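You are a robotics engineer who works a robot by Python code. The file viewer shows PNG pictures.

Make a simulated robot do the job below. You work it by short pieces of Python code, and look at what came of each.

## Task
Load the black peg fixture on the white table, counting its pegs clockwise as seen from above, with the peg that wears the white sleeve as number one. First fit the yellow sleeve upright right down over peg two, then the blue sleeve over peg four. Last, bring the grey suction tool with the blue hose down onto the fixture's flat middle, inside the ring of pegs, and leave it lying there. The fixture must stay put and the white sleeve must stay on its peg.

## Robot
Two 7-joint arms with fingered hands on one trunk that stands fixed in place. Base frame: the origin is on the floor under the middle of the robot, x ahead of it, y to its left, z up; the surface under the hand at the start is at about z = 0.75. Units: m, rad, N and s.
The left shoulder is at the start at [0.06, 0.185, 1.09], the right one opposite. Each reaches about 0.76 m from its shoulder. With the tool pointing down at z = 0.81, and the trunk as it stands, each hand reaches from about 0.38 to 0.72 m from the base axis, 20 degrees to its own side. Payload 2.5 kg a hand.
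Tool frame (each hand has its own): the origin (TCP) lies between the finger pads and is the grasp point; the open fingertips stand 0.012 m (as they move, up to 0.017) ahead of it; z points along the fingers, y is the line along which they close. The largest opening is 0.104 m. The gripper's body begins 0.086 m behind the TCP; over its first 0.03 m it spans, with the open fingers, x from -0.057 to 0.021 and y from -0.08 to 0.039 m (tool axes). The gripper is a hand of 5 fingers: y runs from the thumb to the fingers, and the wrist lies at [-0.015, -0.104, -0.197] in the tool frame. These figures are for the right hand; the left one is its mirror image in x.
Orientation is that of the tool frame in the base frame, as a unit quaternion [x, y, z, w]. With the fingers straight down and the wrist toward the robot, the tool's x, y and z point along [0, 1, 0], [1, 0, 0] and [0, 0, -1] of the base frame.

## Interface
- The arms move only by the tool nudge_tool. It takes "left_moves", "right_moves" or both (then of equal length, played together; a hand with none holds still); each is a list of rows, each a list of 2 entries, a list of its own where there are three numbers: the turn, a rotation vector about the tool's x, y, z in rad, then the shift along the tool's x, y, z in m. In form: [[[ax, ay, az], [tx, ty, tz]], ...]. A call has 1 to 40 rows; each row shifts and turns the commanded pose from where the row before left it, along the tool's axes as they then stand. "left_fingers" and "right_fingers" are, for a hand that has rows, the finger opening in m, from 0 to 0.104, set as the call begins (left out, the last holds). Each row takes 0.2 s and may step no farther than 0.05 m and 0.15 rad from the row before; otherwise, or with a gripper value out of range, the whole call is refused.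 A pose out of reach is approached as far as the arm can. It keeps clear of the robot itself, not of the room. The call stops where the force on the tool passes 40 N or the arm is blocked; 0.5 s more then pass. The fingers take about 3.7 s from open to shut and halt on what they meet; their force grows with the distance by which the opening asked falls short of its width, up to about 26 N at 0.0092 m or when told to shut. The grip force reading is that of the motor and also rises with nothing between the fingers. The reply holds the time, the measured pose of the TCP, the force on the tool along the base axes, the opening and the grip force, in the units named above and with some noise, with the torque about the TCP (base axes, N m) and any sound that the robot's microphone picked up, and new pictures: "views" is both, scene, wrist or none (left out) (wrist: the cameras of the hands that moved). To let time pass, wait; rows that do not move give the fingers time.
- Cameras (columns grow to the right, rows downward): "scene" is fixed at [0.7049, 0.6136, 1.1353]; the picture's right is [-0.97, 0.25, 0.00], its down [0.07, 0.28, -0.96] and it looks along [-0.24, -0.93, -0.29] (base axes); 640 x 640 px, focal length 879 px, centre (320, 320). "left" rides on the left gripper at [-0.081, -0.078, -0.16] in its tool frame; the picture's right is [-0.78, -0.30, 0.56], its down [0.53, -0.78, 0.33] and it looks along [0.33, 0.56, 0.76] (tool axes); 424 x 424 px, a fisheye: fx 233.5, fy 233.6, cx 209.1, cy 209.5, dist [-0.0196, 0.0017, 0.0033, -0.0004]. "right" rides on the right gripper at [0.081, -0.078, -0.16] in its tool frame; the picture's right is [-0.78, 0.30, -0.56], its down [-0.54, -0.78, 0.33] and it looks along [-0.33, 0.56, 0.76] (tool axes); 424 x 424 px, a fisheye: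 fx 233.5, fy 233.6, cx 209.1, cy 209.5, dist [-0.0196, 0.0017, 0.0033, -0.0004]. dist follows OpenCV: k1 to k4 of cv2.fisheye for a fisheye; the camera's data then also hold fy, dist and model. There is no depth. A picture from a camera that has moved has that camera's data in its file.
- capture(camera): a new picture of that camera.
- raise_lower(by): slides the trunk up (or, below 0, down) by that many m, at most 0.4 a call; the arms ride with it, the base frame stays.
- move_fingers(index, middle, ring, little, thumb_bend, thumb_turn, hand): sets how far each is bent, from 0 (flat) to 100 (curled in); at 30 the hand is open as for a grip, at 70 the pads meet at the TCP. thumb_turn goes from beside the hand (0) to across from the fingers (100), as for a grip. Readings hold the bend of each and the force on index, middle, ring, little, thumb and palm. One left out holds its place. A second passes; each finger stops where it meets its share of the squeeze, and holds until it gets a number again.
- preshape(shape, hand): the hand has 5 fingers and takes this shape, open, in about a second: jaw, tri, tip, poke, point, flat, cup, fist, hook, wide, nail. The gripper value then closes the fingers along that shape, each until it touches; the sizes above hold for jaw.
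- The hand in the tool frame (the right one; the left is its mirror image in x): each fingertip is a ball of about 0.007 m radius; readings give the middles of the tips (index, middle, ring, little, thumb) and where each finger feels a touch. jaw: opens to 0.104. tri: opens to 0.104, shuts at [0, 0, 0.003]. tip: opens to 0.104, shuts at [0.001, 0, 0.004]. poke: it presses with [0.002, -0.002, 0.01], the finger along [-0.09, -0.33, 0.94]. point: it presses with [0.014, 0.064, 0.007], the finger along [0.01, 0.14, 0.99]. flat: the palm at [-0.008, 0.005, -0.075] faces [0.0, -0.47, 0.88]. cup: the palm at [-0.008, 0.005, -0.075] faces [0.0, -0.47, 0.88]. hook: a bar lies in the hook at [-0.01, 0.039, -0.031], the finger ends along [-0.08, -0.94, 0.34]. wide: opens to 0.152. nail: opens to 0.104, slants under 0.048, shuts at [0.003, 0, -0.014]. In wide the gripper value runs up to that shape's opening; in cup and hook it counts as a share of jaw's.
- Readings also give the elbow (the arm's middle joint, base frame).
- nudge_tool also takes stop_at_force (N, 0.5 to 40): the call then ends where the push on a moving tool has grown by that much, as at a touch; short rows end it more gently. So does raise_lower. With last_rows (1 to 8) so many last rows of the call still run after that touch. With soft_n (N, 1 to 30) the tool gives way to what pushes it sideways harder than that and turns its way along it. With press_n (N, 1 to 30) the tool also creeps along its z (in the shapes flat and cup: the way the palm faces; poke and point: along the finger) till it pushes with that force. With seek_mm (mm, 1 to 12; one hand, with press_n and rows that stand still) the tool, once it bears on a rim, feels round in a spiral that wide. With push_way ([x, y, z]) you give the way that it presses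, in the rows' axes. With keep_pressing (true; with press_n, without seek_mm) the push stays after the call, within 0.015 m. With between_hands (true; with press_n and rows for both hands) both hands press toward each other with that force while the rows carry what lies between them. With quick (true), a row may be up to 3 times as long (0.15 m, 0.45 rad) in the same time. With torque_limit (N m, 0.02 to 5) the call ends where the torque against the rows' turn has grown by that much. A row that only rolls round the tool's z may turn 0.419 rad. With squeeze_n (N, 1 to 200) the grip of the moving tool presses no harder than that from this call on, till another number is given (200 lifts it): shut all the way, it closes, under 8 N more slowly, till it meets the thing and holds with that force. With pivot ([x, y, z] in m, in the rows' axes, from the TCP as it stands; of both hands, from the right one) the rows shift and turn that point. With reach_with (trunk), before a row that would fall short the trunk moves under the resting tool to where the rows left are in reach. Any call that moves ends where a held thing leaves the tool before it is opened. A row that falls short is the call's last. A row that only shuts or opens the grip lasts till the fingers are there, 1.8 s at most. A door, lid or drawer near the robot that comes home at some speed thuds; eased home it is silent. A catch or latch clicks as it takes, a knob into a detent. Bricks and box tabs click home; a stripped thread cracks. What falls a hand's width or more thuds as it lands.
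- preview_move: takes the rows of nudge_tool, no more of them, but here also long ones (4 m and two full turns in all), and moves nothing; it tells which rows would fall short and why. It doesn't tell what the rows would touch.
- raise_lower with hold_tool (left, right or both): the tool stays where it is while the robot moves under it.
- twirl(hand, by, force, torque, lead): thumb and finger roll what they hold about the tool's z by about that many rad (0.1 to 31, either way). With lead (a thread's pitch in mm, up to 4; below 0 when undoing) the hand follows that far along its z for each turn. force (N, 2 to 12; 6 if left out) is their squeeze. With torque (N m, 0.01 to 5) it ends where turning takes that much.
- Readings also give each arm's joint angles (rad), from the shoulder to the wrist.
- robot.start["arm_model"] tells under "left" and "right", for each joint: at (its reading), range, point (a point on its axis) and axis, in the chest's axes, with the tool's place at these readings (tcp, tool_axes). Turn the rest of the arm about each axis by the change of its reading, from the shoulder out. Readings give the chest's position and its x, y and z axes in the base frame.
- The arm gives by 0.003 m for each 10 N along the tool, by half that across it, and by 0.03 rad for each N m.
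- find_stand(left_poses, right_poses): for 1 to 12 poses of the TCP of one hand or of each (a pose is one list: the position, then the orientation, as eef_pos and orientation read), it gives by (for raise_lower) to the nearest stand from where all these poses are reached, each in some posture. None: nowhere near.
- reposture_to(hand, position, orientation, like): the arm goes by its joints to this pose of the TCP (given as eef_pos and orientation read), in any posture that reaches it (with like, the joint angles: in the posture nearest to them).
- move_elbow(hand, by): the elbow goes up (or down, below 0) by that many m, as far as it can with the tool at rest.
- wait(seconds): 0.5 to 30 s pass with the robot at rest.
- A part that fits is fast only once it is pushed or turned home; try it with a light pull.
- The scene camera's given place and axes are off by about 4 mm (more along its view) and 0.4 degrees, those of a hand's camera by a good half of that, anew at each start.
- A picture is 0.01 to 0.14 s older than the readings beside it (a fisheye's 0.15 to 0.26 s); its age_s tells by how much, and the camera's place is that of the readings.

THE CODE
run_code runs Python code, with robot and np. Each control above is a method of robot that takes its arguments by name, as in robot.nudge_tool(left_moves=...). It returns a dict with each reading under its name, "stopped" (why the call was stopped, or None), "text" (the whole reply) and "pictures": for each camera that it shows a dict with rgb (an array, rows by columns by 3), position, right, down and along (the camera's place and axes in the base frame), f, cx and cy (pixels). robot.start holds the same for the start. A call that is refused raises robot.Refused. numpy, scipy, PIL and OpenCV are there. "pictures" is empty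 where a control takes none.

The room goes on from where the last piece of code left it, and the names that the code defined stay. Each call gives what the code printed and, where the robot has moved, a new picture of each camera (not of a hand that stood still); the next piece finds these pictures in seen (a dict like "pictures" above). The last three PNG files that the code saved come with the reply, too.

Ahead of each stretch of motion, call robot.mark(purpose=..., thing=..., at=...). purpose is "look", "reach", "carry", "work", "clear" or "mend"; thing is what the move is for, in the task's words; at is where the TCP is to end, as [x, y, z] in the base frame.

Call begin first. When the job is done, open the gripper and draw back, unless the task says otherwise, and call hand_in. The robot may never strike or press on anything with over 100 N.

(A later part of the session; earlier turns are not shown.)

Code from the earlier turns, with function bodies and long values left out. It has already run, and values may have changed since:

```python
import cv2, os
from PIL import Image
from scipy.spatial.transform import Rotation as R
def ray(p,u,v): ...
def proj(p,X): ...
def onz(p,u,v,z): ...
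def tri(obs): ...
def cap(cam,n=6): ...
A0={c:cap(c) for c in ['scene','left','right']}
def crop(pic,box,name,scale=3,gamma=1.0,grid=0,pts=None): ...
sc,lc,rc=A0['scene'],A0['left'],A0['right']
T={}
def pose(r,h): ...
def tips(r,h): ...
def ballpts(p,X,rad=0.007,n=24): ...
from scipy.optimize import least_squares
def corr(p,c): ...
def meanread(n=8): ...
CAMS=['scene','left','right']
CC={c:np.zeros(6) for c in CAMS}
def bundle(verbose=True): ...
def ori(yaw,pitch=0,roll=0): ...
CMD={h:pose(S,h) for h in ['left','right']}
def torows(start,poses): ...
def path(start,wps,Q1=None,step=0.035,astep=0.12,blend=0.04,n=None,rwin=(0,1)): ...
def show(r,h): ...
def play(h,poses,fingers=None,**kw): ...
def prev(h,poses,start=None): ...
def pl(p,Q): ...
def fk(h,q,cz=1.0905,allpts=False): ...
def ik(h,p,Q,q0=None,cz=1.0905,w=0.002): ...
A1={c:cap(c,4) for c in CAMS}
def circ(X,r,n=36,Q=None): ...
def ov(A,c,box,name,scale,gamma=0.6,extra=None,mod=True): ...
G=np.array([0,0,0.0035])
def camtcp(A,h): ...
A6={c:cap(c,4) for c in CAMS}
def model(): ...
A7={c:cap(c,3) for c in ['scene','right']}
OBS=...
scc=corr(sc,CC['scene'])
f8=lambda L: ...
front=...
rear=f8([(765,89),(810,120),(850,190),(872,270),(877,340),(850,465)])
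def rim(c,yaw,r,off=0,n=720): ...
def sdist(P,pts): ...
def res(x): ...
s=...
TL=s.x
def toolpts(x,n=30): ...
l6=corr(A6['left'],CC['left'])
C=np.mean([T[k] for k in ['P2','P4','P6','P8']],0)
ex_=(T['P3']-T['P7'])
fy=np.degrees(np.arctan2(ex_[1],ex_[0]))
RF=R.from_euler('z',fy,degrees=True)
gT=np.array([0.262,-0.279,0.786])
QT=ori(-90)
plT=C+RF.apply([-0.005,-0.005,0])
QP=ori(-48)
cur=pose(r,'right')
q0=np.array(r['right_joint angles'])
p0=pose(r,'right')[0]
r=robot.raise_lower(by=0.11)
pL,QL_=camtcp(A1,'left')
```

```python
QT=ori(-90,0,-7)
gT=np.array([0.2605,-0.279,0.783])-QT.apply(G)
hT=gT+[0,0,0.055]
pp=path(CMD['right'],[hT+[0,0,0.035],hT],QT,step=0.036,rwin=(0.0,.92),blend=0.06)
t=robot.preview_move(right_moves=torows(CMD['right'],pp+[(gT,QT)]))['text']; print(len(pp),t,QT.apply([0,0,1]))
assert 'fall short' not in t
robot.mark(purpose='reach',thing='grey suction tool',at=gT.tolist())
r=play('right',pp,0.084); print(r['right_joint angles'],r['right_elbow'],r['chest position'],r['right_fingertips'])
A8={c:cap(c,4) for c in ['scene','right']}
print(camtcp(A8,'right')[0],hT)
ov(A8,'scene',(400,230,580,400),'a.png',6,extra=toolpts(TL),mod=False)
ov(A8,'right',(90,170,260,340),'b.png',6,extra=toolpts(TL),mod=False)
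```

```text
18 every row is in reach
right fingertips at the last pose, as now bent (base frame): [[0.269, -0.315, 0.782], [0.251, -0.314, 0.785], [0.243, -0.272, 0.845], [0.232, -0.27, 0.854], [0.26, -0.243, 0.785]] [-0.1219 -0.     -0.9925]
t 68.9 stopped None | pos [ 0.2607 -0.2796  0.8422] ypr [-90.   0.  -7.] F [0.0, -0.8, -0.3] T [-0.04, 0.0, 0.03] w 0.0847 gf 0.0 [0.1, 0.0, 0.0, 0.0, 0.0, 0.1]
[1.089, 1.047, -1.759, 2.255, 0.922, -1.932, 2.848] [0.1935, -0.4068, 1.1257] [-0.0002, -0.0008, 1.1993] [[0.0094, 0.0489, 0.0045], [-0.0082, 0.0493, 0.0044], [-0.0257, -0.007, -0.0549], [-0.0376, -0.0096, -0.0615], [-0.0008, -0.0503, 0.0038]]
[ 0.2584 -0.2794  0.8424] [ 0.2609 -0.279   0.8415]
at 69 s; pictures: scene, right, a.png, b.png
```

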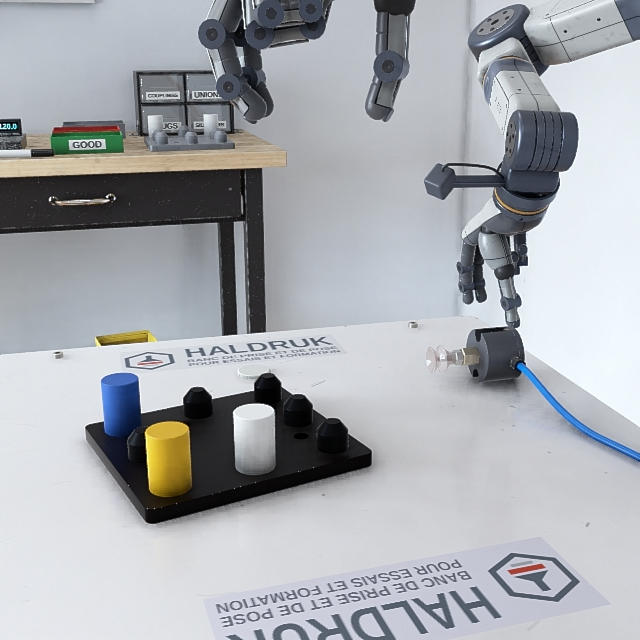

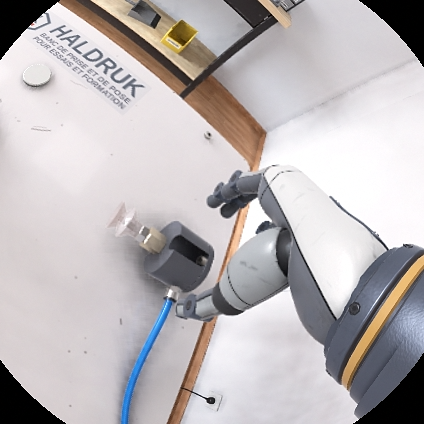

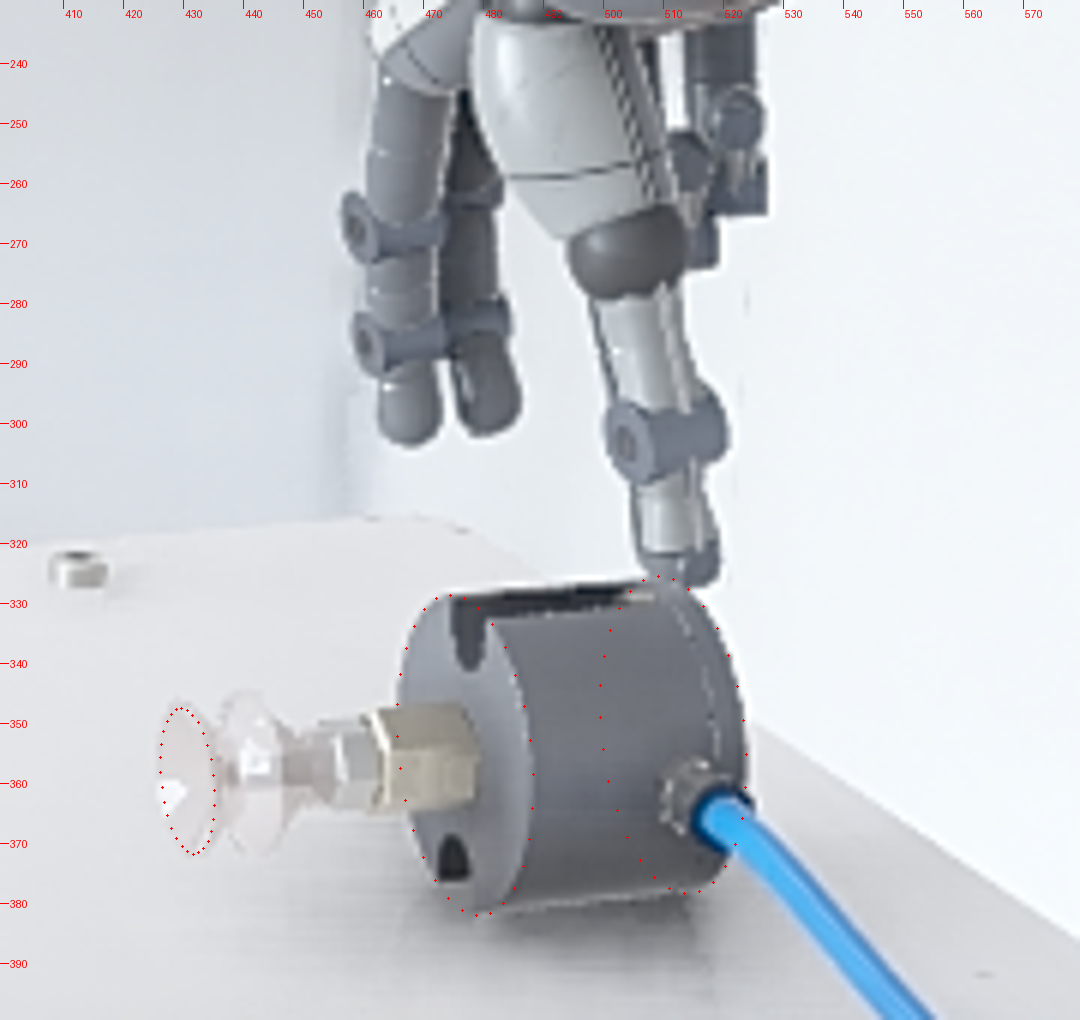

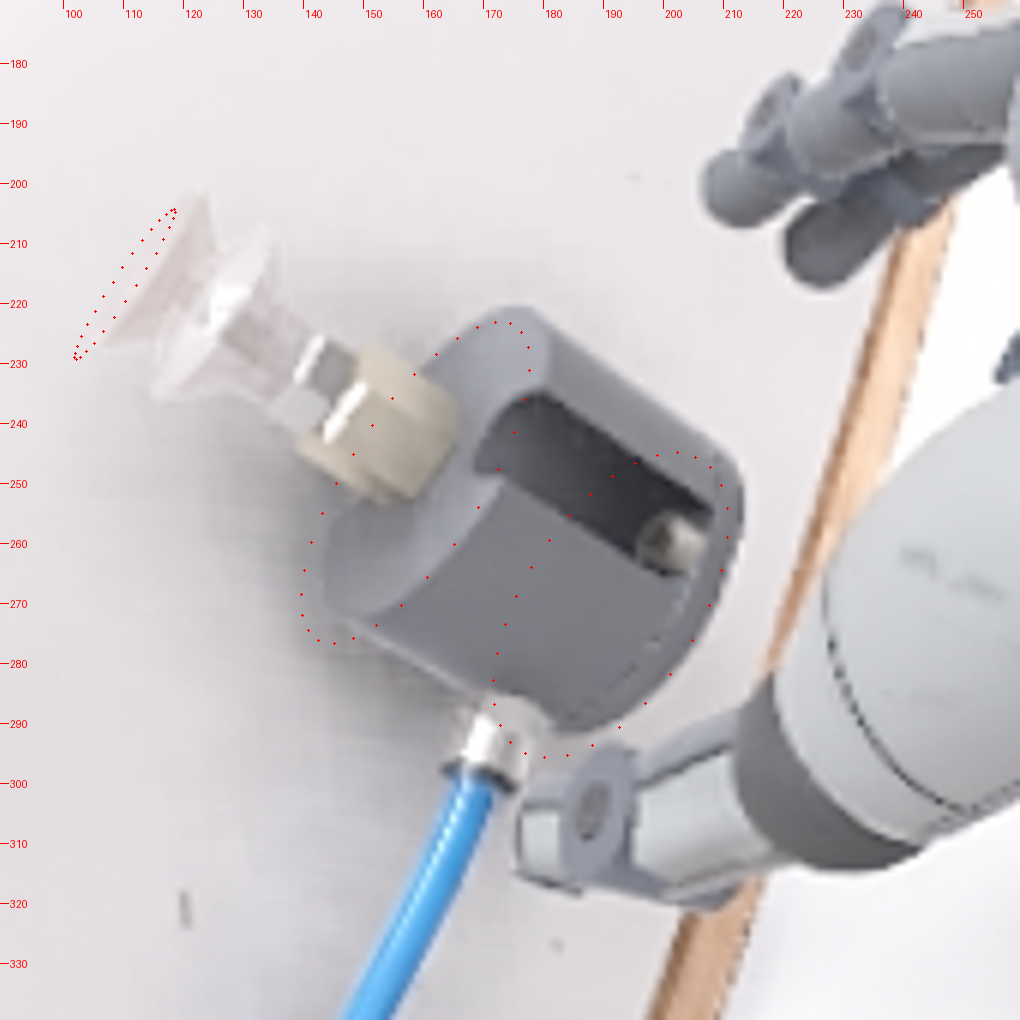

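```python
r8=corr(A8['right'],CC['right'])
f6=lambda L:np.array(L)/6+[89.5,169.5]
fr2=f6([(515,306),(545,335),(549,370),(480,520),(430,580),(380,615),(335,610),(322,570),(335,515),(430,355),(470,322)])
re2=f6([(725,450),(744,500),(730,575),(695,645),(650,700),(590,733)]); cup2=f6([(156,268)])[0]
def res2(x):
    c=x[:3]; yaw,r_,L,Ln=x[3:]; a=np.array([np.cos(yaw),np.sin(yaw),0])
    return np.r_[res(x)[:-1],sdist(proj(r8,rim(c,yaw,r_)),fr2),sdist(proj(r8,rim(c,yaw,r_,-L)),re2),proj(r8,c+a*Ln)-cup2]
x0=TL.copy()
s=least_squares(lambda y:res2(y-1),x0+1,diff_step=1e-4); TL=s.x-1; print(TL,np.degrees(TL[3]),np.round(s.fun,1))
tt=tips(r,'right')
for i,uv in [(4,(512.3,321.5)),(0,(467.8,298.2)),(1,(480.8,296.5))]:
    o,d=ray(scc,*uv); print(tt[i],o+d*(tt[i][1]-o[1])/d[1])
print(tri([(scc,467.8,298.2),(r8,212.7,200.5)]),tri([(scc,480.8,296.5),(r8,226.7,210.7)]))
o,d=ray(scc,509.5,362.5); print('fitting edge',o+d*(TL[1]+TL[4]-o[1])/d[1])
```

```text
[ 0.273  -0.2851  0.7826  0.001   0.0314  0.0449  0.0572] 0.05801979557566613 [-0.1 -0.   0.3 -0.   0.5 -0.   0.   0.2 -0.1 -0.4 -0.2  0.1  0.1  0.
  0.4  0.3  0.   0.1  0.4  0.5  0.3  0.1  0.6 -0.3 -0.3 -0.4 -0.3  0.5
 -0.1  0.  -0.7 -0.5  0.3  0.   0.  -0.2 -0.7 -0.3 -0.5  0.1]
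[ 0.2594 -0.2293  0.8385] [ 0.2592 -0.2293  0.8398]
[ 0.2695 -0.3285  0.8366] [ 0.2679 -0.3285  0.84  ]
[ 0.252  -0.3289  0.8388] [ 0.2509 -0.3289  0.8408]
(array([ 0.2691, -0.3266,  0.8406]), [array([-0.2,  0. ]), array([0.2, 0.2])]) (array([ 0.2512, -0.3277,  0.8412]), [array([ 0.2, -0.1]), array([-0.2, -0.2])])
fitting edge [ 0.2465 -0.2537  0.7821]
at 69 s; pictures: none, as the robot has not moved
```

```python
gT=hT+[-0.002,-0.0062,-0.0583]
pp=path(CMD['right'],[gT+[0,0,0.03],gT],QT,step=0.016,blend=0.02)
t=robot.preview_move(right_moves=torows(CMD['right'],pp))['text']; print(t)
assert 'fall short' not in t
robot.mark(purpose='reach',thing='grey suction tool',at=gT.tolist())
r=play('right',pp,0.080)
if r['stopped'] is None and np.linalg.norm(pose(r,'right')[0]-gT)<0.004 and np.linalg.norm(r['right_ft_force'])<3:
    r=play('right',[CMD['right']],0.0,squeeze_n=16)
    print(r['right_fingertips'],r.get('right_touch'))
A9={c:cap(c,4) for c in ['scene','right']}
p9,Q9=camtcp(A9,'right'); print(p9,gT)
ov(A9,'scene',(400,260,580,400),'a.png',6,extra=toolpts(TL),mod=False)
ov(A9,'right',(100,170,270,320),'b.png',6,extra=toolpts(TL),mod=False)
```

```text
every row is in reach
right fingertips at the last pose, as now bent (base frame): [[0.267, -0.334, 0.779], [0.25, -0.334, 0.781], [0.241, -0.278, 0.842], [0.23, -0.276, 0.85], [0.259, -0.235, 0.781]]
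t 73.0 stopped None | pos [ 0.258  -0.2849  0.7842] ypr [-90.   0.  -7.] F [-0.1, -1.2, 0.3] T [0.0, 0.03, 0.01] w 0.081 gf 0.1 [0.0, 0.0, 0.0, 0.1, 0.1, 0.0]
t 74.8 stopped None | pos [ 0.2581 -0.2848  0.7842] ypr [-90.   0.  -7.] F [0.7, -1.2, 1.2] T [-0.02, -0.02, 0.01] w 0.0561 gf 16.6 [7.8, 7.8, 0.0, 0.0, 15.5, 0.1]
[[0.0085, 0.0335, 0.004], [-0.0086, 0.034, 0.0047], [-0.0255, -0.0067, -0.0602], [-0.0362, -0.0077, -0.0658], [-0.0003, -0.0377, 0.003]] [[0.0085, 0.0292, 0.0025], [-0.0083, 0.0293, 0.0043], None, None, [0.0009, -0.0333, 0.0039]]
[ 0.2574 -0.2837  0.785 ] [ 0.2589 -0.2852  0.7832]
at 75 s; pictures: scene, right, a.png, b.png
```

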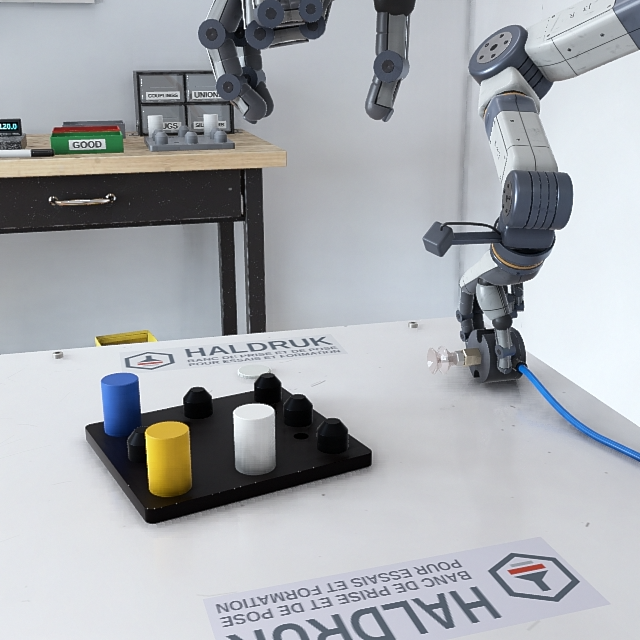

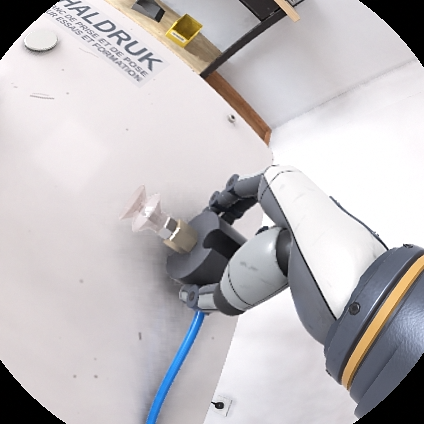

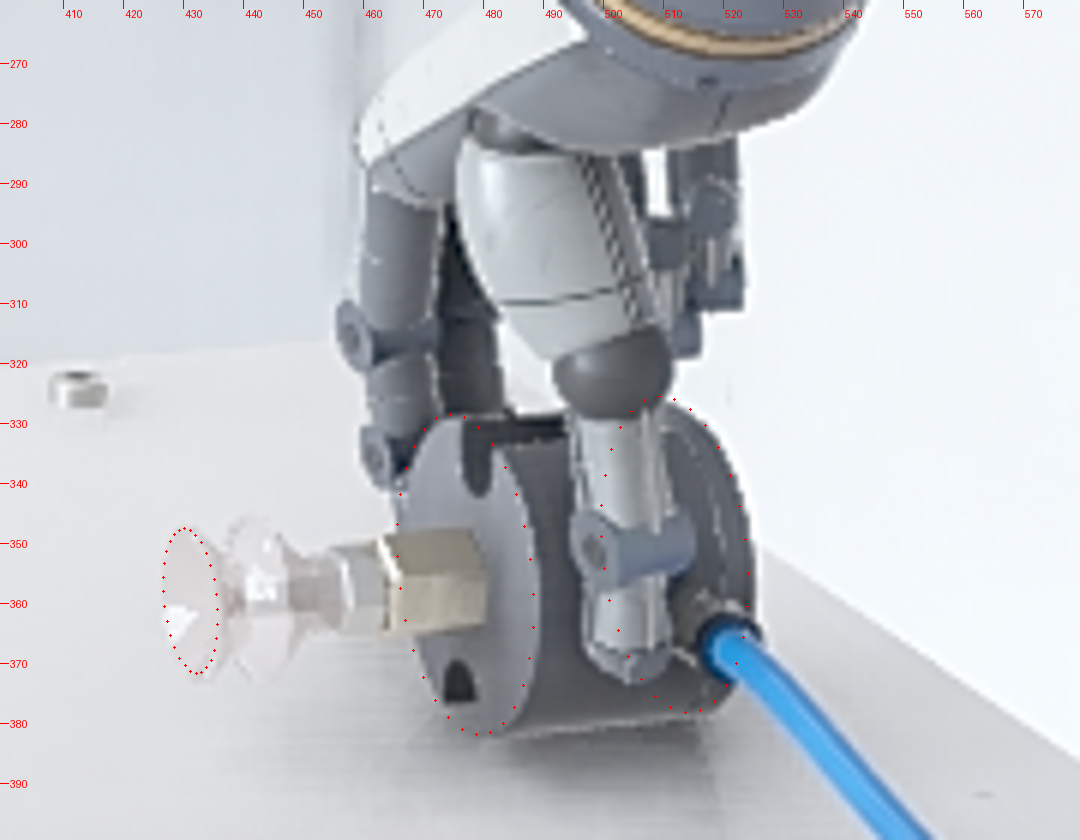

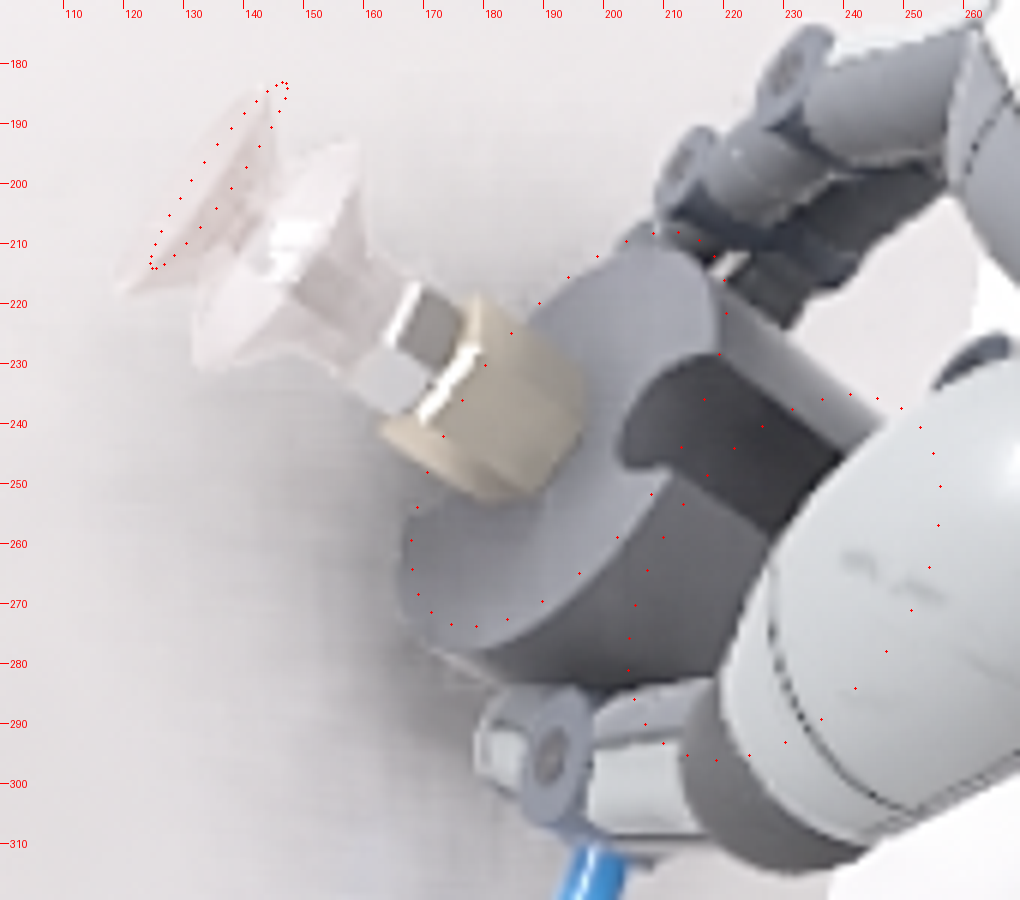

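```python
QP=ori(-52,-4,-7)
plT=C+RF.apply([-0.005,-0.007,0]); plT[2]=gT[2]+0.014
hP=plT+[0,0,0.04]
pp=path(CMD['right'],[gT+[0.01,0.003,0.085],hP+[0,0,0.035],hP],QP,step=0.03,rwin=(.1,.85),blend=0.05)
t=robot.preview_move(right_moves=torows(CMD['right'],pp+[(plT,QP)]))['text']; print(len(pp),t)
assert 'fall short' not in t
robot.mark(purpose='carry',thing='grey suction tool',at=plT.tolist())
r=play('right',pp); print(r['right_fingertips'],r.get('right_touch'),r['right_joint angles'])
A10={c:cap(c,4) for c in CAMS}
p10,Q10=camtcp(A10,'right'); print(p10,hP)
TLh=TL.copy(); TLh[1]+=0.0025
def heldpts(p,Q): return p+(Q*Q9.inv()).apply(toolpts(TLh)-p9)
ov(A10,'scene',(90,270,420,520),'a.png',3.5,extra=heldpts(p10,Q10),mod=False)
ov(A10,'right',(40,120,300,400),'b.png',4,extra=heldpts(p10,Q10),mod=False)
ov(A10,'left',(290,90,424,300),'c.png',5,extra=heldpts(p10,Q10),mod=False)
```

```text
20 every row is in reach
right fingertips at the last pose, as now bent (base frame): [[0.614, -0.199, 0.791], [0.6, -0.21, 0.793], [0.573, -0.188, 0.866], [0.564, -0.195, 0.872], [0.563, -0.148, 0.798]]
t 81.9 stopped None | pos [ 0.5859 -0.1783  0.8367] ypr [-52.2   4.   -6.9] F [-0.7, 0.1, -1.2] T [0.01, -0.03, 0.03] w 0.0554 gf 15.8 [7.7, 7.8, 0.0, 0.1, 15.4, 0.0]
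[[0.0085, 0.0335, 0.004], [-0.0086, 0.034, 0.0047], [-0.0247, -0.0055, -0.0649], [-0.0371, -0.0043, -0.0696], [0.0005, -0.0384, 0.0033]] [[0.0094, 0.0297, 0.0029], [-0.0085, 0.0296, 0.0039], None, None, [0.0011, -0.0328, 0.0045]] [1.281, 0.187, -1.655, 0.723, 0.881, -1.361, 1.585]
[ 0.5851 -0.1793  0.838 ] [ 0.5864 -0.1781  0.8372]
at 83 s; pictures: scene, right, a.png, b.png, c.png
```

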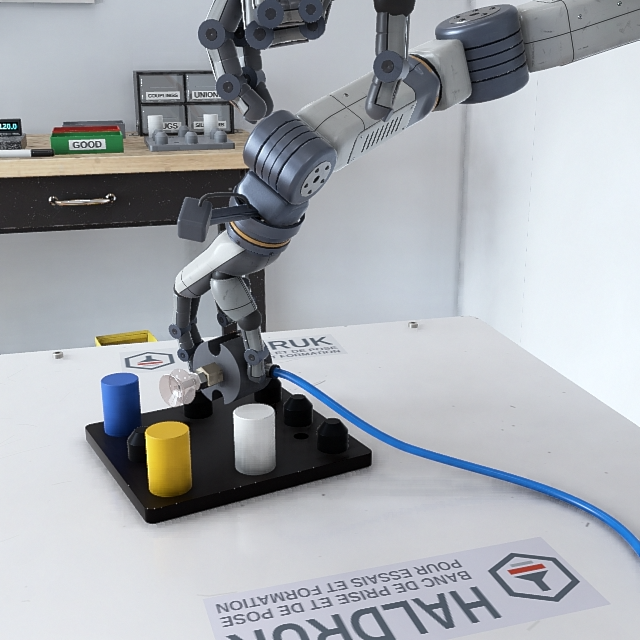

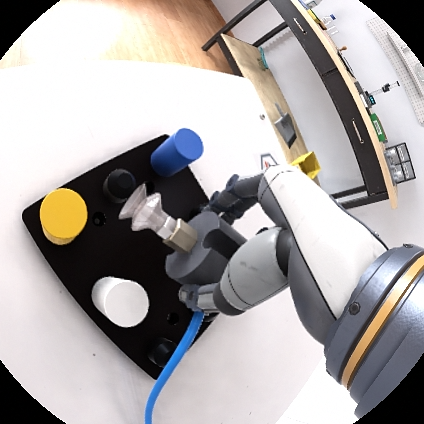

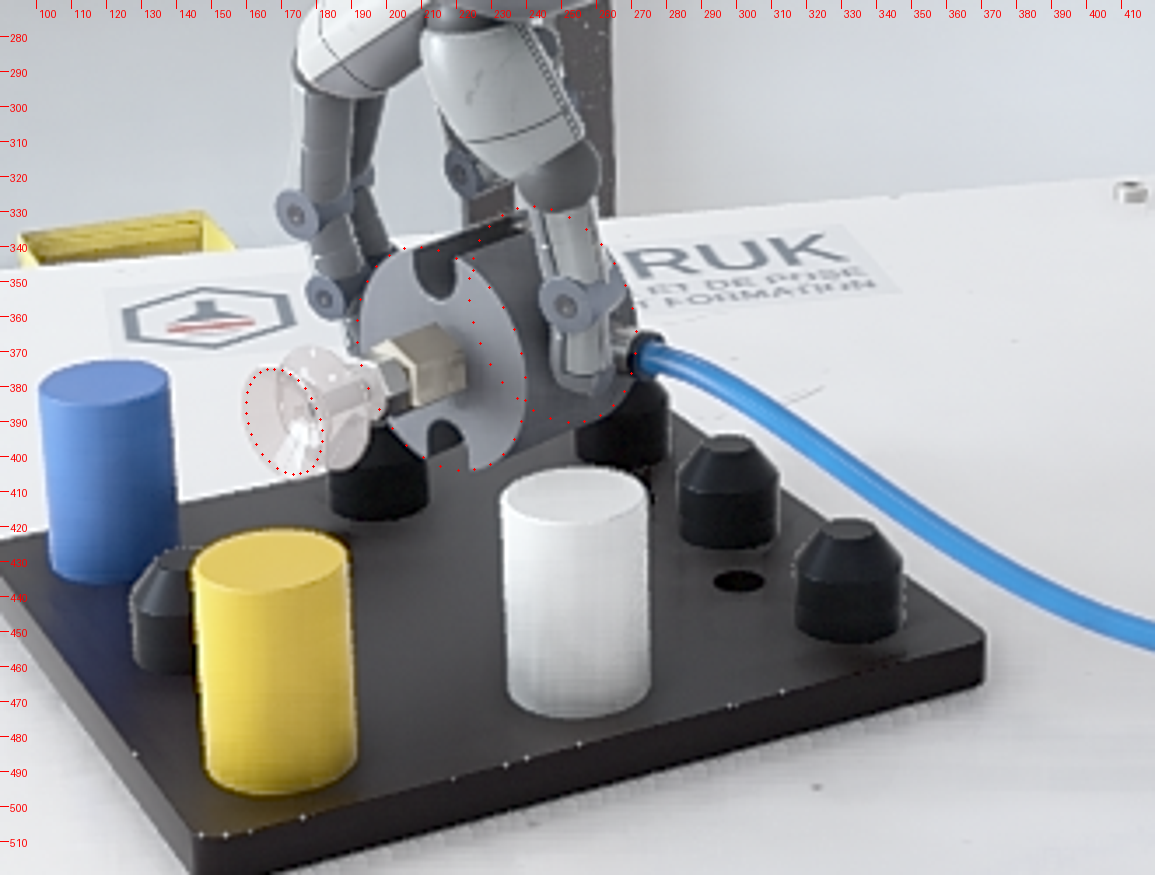

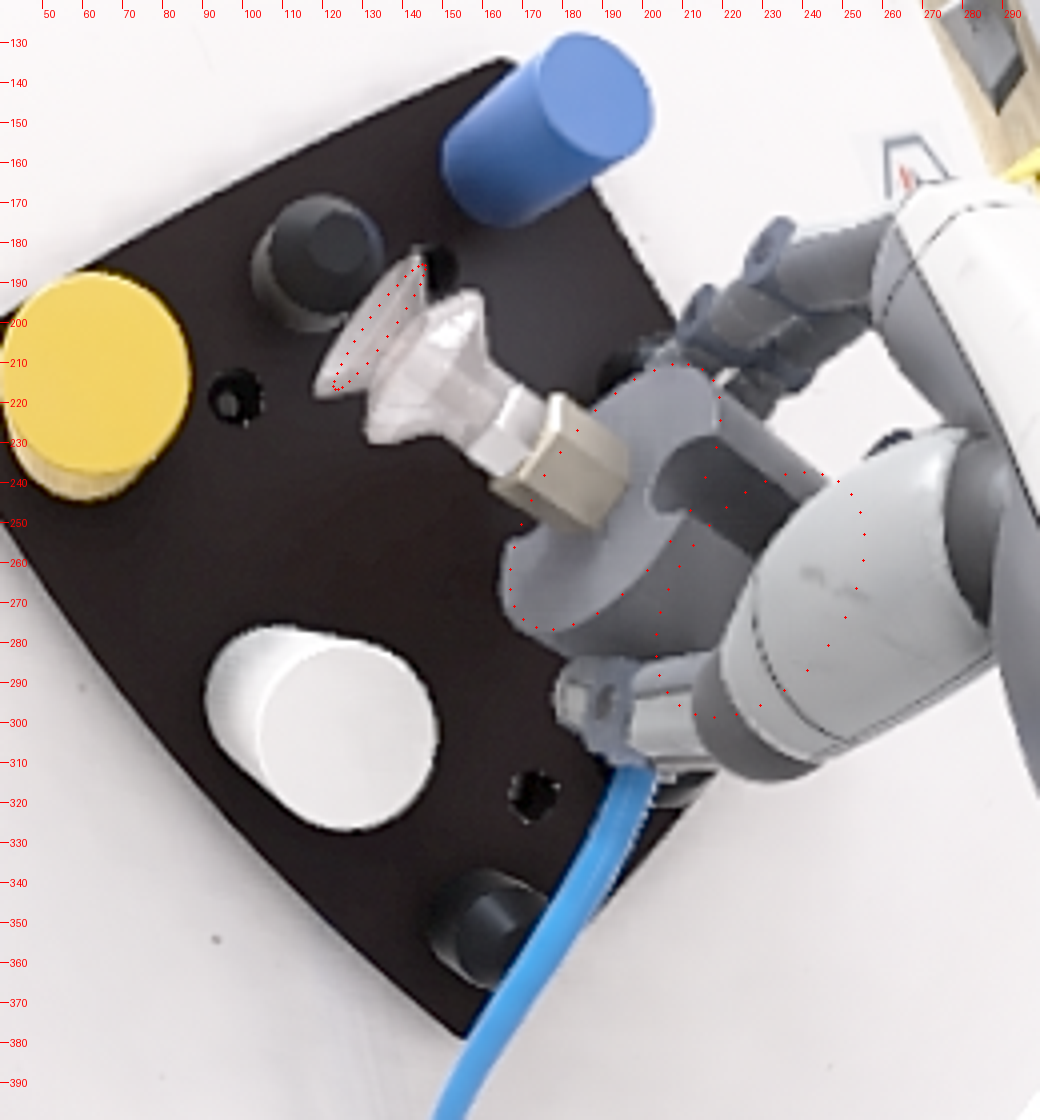

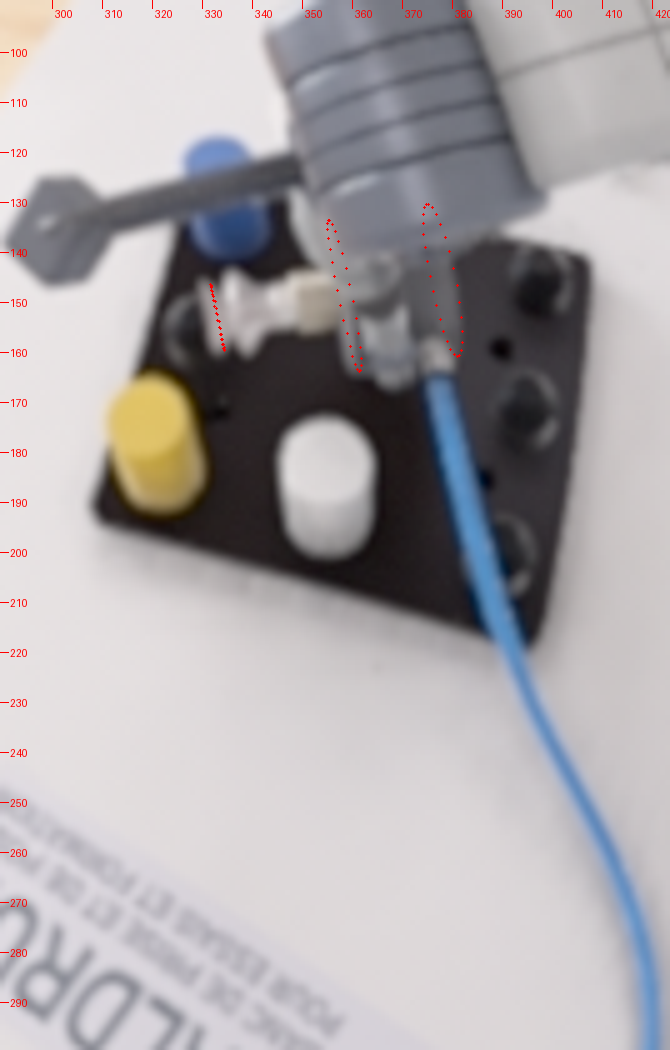

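```python
r10=corr(A10['right'],CC['right']); l10=corr(A10['left'],CC['left'])
loc=lambda X:RF.inv().apply(np.array(X)-[C[0],C[1],0])
K,e=tri([(scc,251.2,356.1),(r10,190.3,295.3)]); print('knuckle cap',loc(K),e)
cupc,e=tri([(scc,170.3,390),(r10,131.5,200),(l10,331,153)]); print('cup',loc(cupc),e)
ft,e=tri([(scc,274,371.5),(l10,377.5,164)]); print('fitting',loc(ft),e)
print('tips',loc(tips(r,'right'))[[0,1,4]])
yd=Q10.apply([0,1,0])
for op in [0,0.005,0.008]:
    print(op,'knuckle-white',np.linalg.norm((K-yd*(0.007+op)-T['W'])[:2])-0.018,'middle-P5',np.linalg.norm((tips(r,'right')[1]+yd*op-T['P5'])[:2])-0.007-0.009)
H=heldpts(p10,Q10)-[0,0,0.039]
for k in ['P2','P3','P4','P5','P6','P7','P8','W']:
    dd=np.linalg.norm(H[:,:2]-T[k][:2],axis=1)
    if k in('P2','P4','W'): c=dd-0.018
    else: c=np.hypot(np.maximum(0,dd-np.interp(H[:,2],[0.782,0.7937],[0.0147,0.0075])),np.maximum(0,H[:,2]-0.7937))
    print(k,round(c.min(),4),end='; ')
print(loc(H).min(0),loc(H).max(0))
```

```text
knuckle cap [-0.0118  0.0394  0.8607] [array([-0.3,  0.1]), array([0.2, 0.4])]
cup [0.0622 0.0247 0.8381] [array([-1.2, -0.8]), array([-0.8, -0.4]), array([0.6, 0.4])]
fitting [-0.0397  0.027   0.8371] [array([-1.2, -0.4]), array([0.4, 0.5])]
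tips [[ 0.0148 -0.0343  0.8294]
 [-0.0006 -0.0416  0.8307]
 [-0.0206  0.0284  0.8361]]
0 knuckle-white 0.009372263778367602 middle-P5 0.011306031056344286
0.005 knuckle-white 0.006966213253820255 middle-P5 0.0067515936441128865
0.008 knuckle-white 0.0059090740934261594 middle-P5 0.004117998259394752
P2 0.0247; P3 0.0093; P4 0.054; P5 0.0194; P6 0.0479; P7 0.0217; P8 0.0568; W 0.0228; [-0.0462 -0.0469  0.7652] [0.0654 0.0348 0.8281]
at 83 s; pictures: none, as the robot has not moved
```

```python
d=RF.apply([-0.002,0,0])[:2]
end=hP+[*d,-0.041]
robot.mark(purpose='carry',thing='grey suction tool',at=end.tolist())
pp=[(hP+[*(d*min(1,z/0.015)),-z],QP) for z in [0.004,0.009,0.014,0.019,0.024,0.029,0.033,0.036,0.038,0.039,0.040,0.041]]
r=play('right',pp,stop_at_force=3.5)
A11={c:cap(c,3) for c in CAMS}
p11,Q11=camtcp(A11,'right'); print(p11,p9)
ov(A11,'scene',(90,310,420,530),'a.png',3.5,mod=False)
ov(A11,'right',(20,100,280,410),'b.png',3.5,mod=False)
```

```text
t 85.4 stopped None | pos [ 0.5843 -0.1786  0.7976] ypr [-52.2   3.8  -6.9] F [-0.6, 0.1, -1.5] T [0.0, -0.03, 0.03] w 0.0554 gf 16.3 [7.7, 7.8, 0.0, 0.0, 15.3, 0.0]
[ 0.5833 -0.1785  0.7978] [ 0.2574 -0.2837  0.785 ]
at 86 s; pictures: scene, right, a.png, b.png
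```

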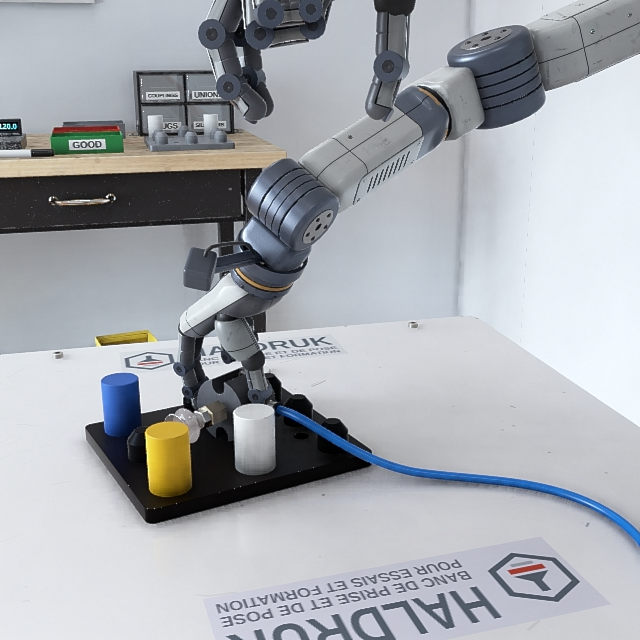

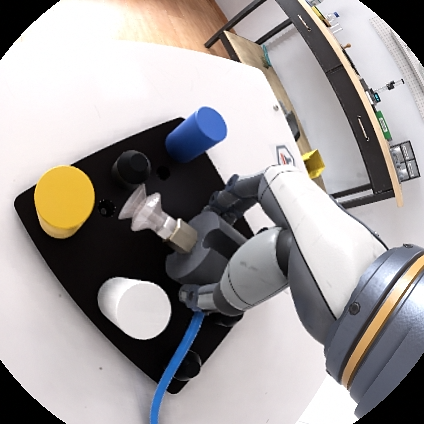

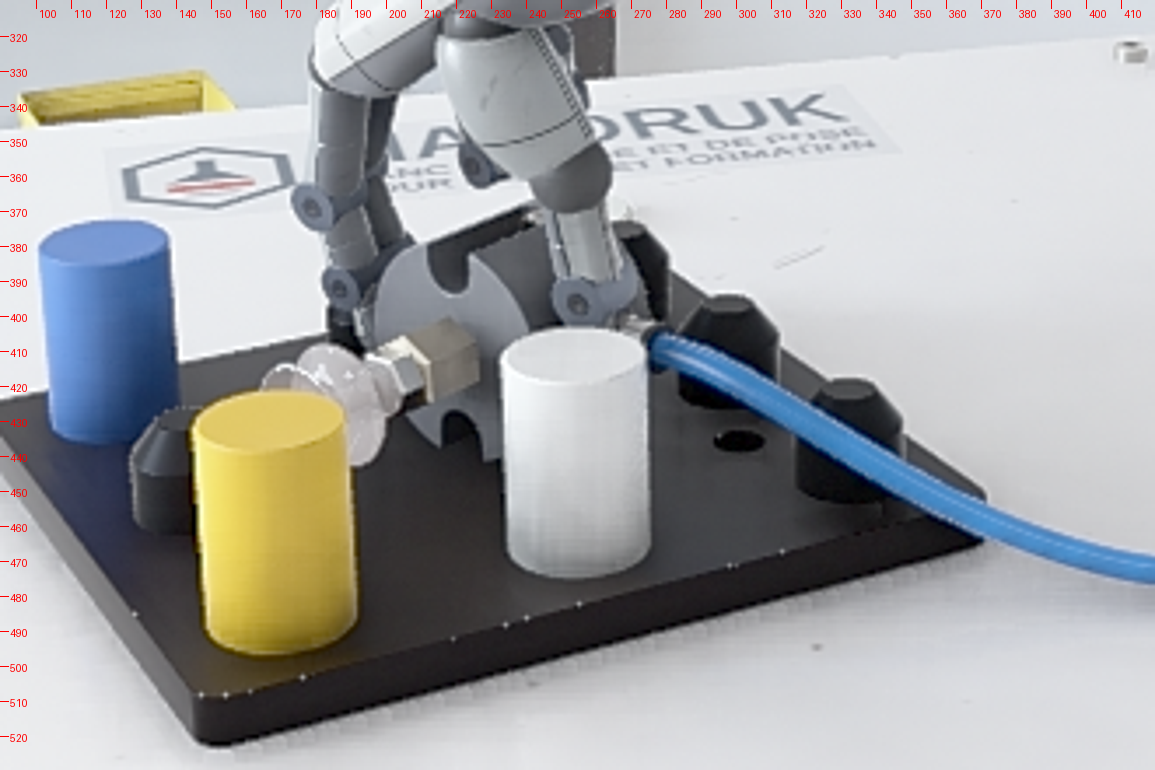

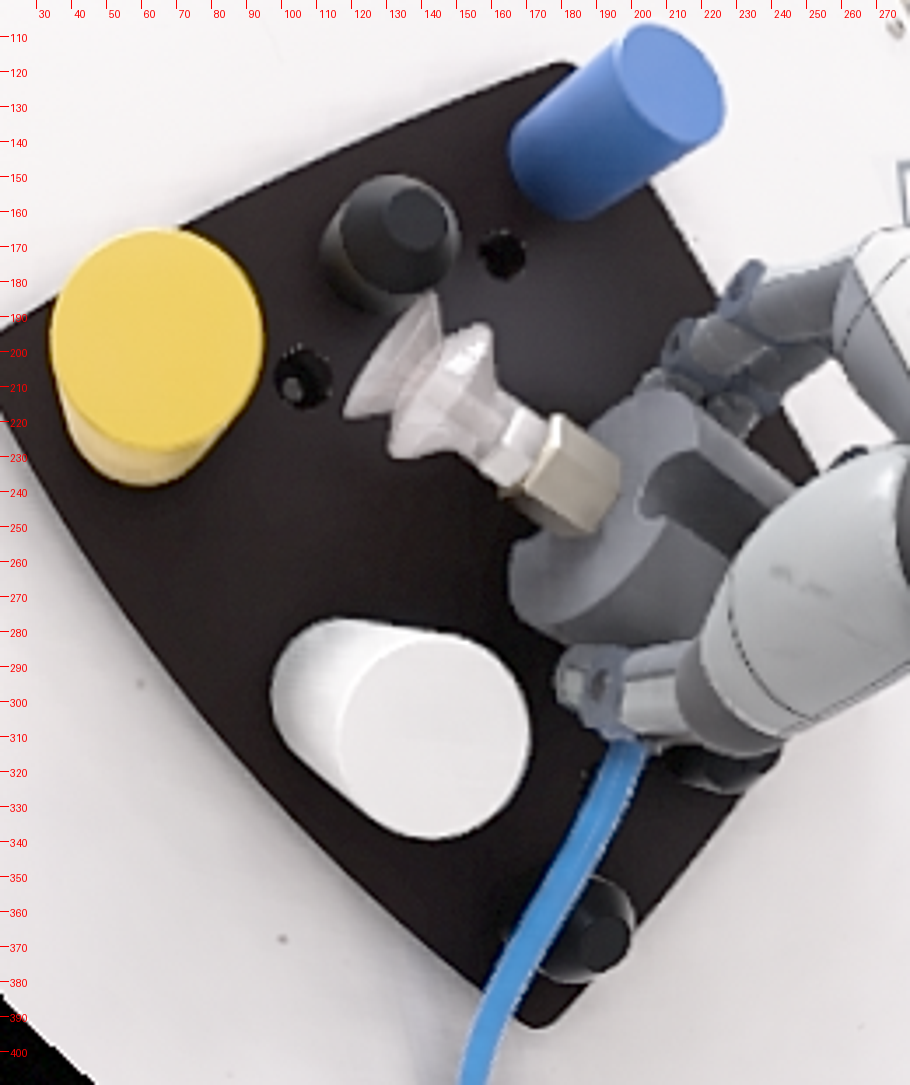

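```python
p0=CMD['right'][0]
robot.mark(purpose='carry',thing='grey suction tool',at=(p0-[0,0,0.002]).tolist())
r=play('right',[(p0-[0,0,0.0007*i],QP) for i in range(1,7)],stop_at_force=2.5)
print(r['text'].split('\n')[0:2])
w=robot.wait(seconds=0.5); print(w['right_mean force'],w['right_torque'])
A12={c:cap(c,3) for c in ['scene','right']}
print(camtcp(A12,'right')[0])
ov(A12,'scene',(140,340,320,480),'a.png',6,mod=False)
```

```text
t 87.2 stopped stopped in row 4 (right hand): the force on the tool changed by as much as was asked; the commanded pose now lies on the row's line, as far along as the tool got | pos [ 0.5845 -0.1787  0.7975] ypr [-52.3   3.8  -6.9] F [-0.5, -0.6, -0.1] T [-0.02, -0.03, 0.03] w 0.0554 gf 15.7 [7.8, 7.9, 0.0, 0.1, 15.6, 0.0]
['t: 87.2', 'left_eef_pos: [0.5704, 0.1209, 1.1]']
[0.07, -0.37, 0.33] [-0.04, -0.05, 0.01]
[ 0.5838 -0.1782  0.7978]
at 88 s; pictures: scene, a.png
```

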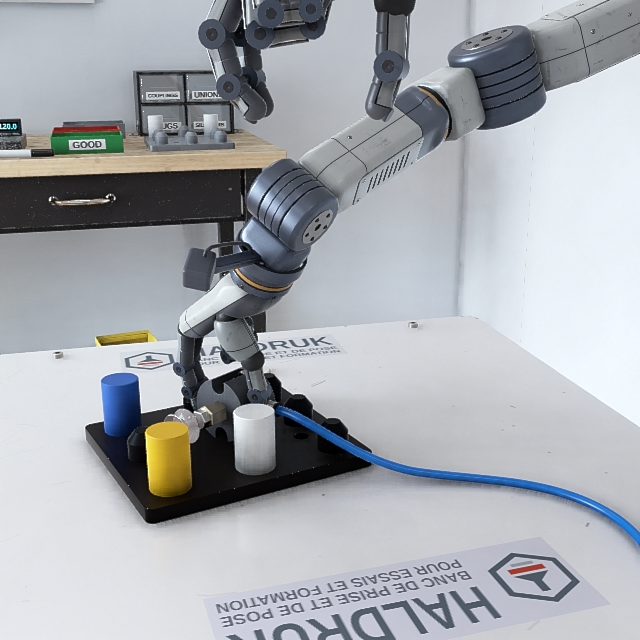

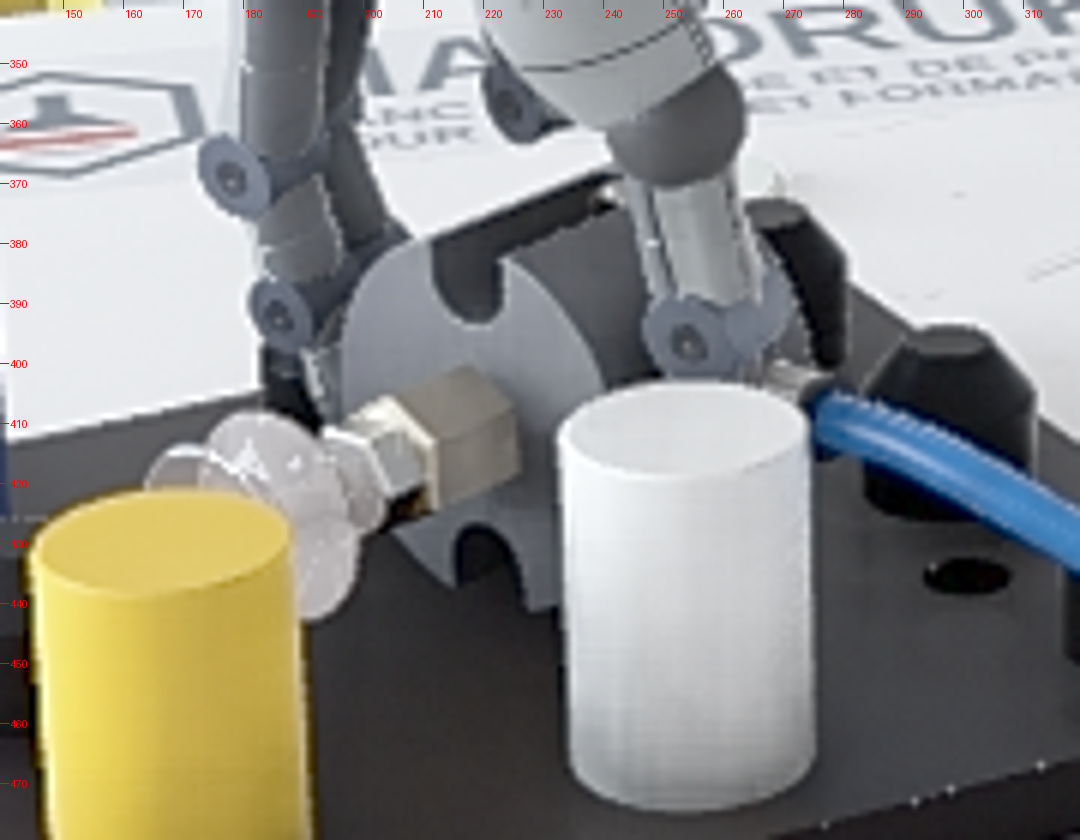

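```python
p0,Qc=CMD['right']
restR=np.array([0.555,-0.215,0.96])
robot.mark(purpose='clear',thing='grey suction tool',at=restR.tolist())
r=play('right',[CMD['right']],0.070)
print(r['right_fingertips'],r.get('right_touch'))
if max(r['right_finger forces'])<0.5:
    yd=Qc.apply([0,1,0]); yd[2]=0
    pp=path(CMD['right'],[p0+[0,0,0.09]-0.003*yd,restR],Qc,step=0.025,blend=0.03)
    t=robot.preview_move(right_moves=torows(CMD['right'],pp))['text']; print(t)
    if 'fall short' not in t: r=play('right',pp)
A13={c:cap(c,3) for c in CAMS}
ov(A13,'scene',(70,330,400,540),'a.png',3.5,mod=False)
```

```text
t 89.5 stopped None | pos [ 0.5844 -0.1787  0.7974] ypr [-52.3   3.9  -6.9] F [0.4, 0.5, -0.1] T [0.02, -0.01, -0.02] w 0.0711 gf 0.1 [0.0, 0.1, 0.1, 0.0, 0.0, 0.0]
[[0.0095, 0.0419, 0.0044], [-0.0084, 0.0427, 0.0043], [-0.0253, -0.0076, -0.0575], [-0.0358, -0.0095, -0.0633], [0.0006, -0.0432, 0.0024]] None
every row is in reach
right fingertips at the last pose, as now bent (base frame): [[0.588, -0.243, 0.952], [0.574, -0.254, 0.954], [0.54, -0.224, 1.02], [0.531, -0.229, 1.027], [0.529, -0.181, 0.96]]
t 92.0 stopped None | pos [ 0.5556 -0.2142  0.9598] ypr [-52.1   4.   -6.7] F [0.0, -0.1, -1.1] T [-0.04, -0.03, -0.01] w 0.071 gf 0.0 [0.0, 0.1, 0.1, 0.1, 0.0, 0.1]
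at 93 s; pictures: scene, right, a.png
```

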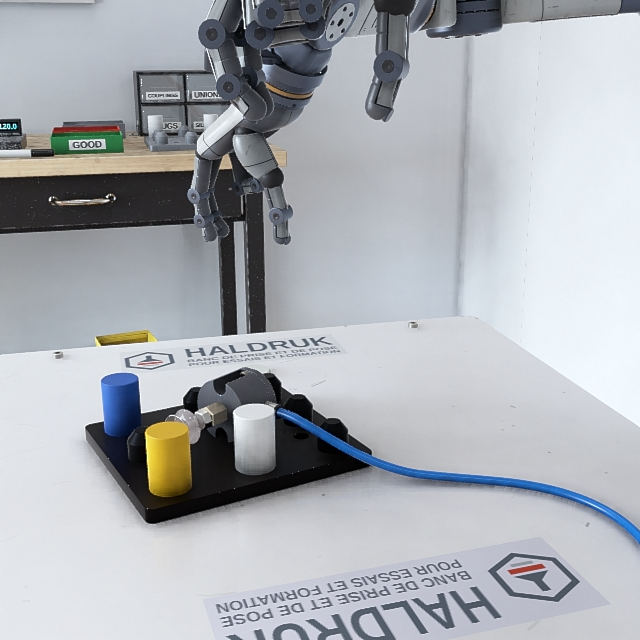

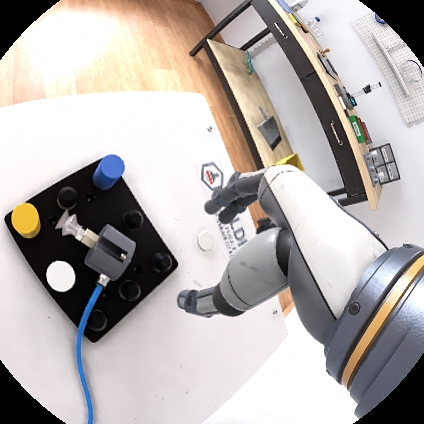

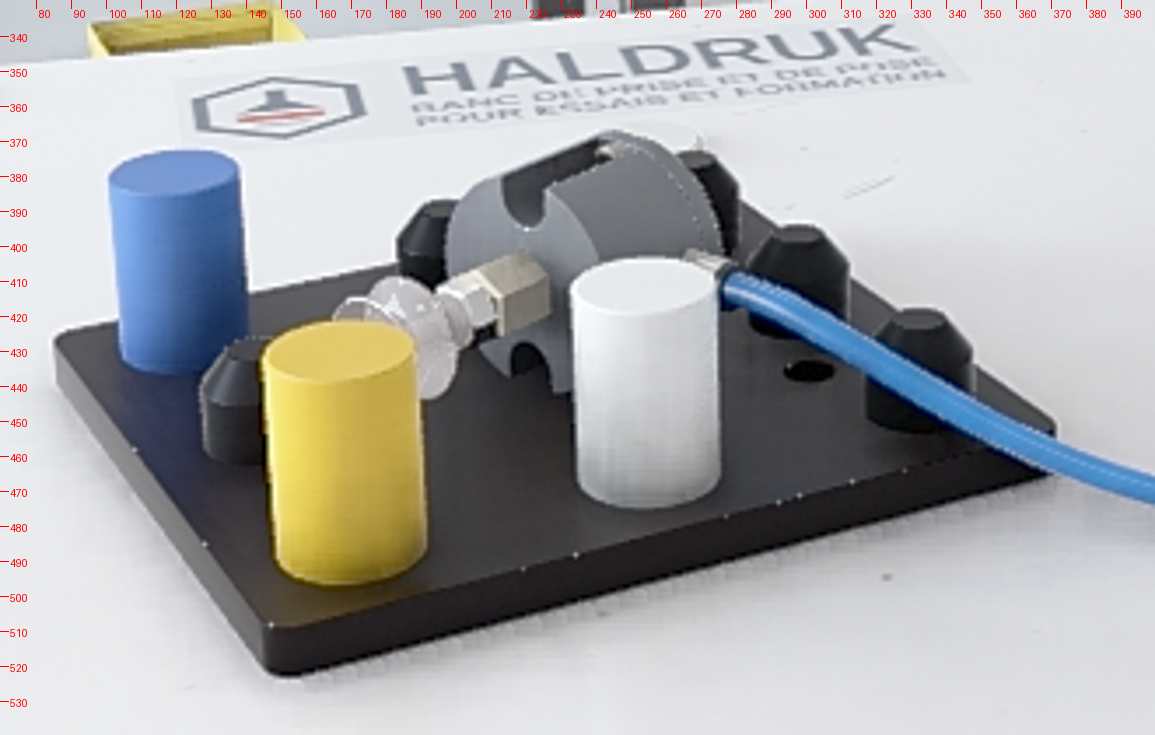

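```python
w=robot.wait(seconds=3)
A14={c:cap(c,3) for c in ['scene','right']}
for c,b in [('scene',(80,360,380,530)),('right',(0,150,185,345))]:
    d=np.abs(A14[c]['rgb']-A13[c]['rgb']).mean(2)[b[1]:b[3],b[0]:b[2]]; print(c,d.mean(),(d>25).sum())
pc=corr(A14['right'],CC['right'])
xs=np.linspace(0.74,0.44,750); ys=np.linspace(-0.02,-0.32,750)
GX,GY=np.meshgrid(xs,ys,indexing='ij'); uv=proj(pc,np.stack([GX,GY,0*GX+0.794],-1)).astype(np.float32)
top=cv2.remap((255*(pc['rgb']/255)**0.6).astype(np.uint8),uv[...,0],uv[...,1],cv2.INTER_CUBIC)
for i,k in enumerate(['W']+['P%d'%j for j in range(2,9)]):
    cv2.putText(top,str(i+1),(int((-0.02-T[k][1])*2500)-8,int((0.74-T[k][0])*2500)+8),0,0.9,(255,0,0),2)
Image.fromarray(top).save('a.png')
ex=np.vstack([circ(np.array([*T[k][:2],T['W'][2]]),0.018) for k in ['P2','P4','W']]+[circ(T[k],0.0075,12) for k in ['P7','P8']])
ov(A14,'scene',(70,330,400,540),'b.png',3.5,extra=ex,mod=False)
```

```text
scene 0.4918823529411765 0
right 4.122091322091322 162
at 98 s; pictures: scene, a.png, b.png
```

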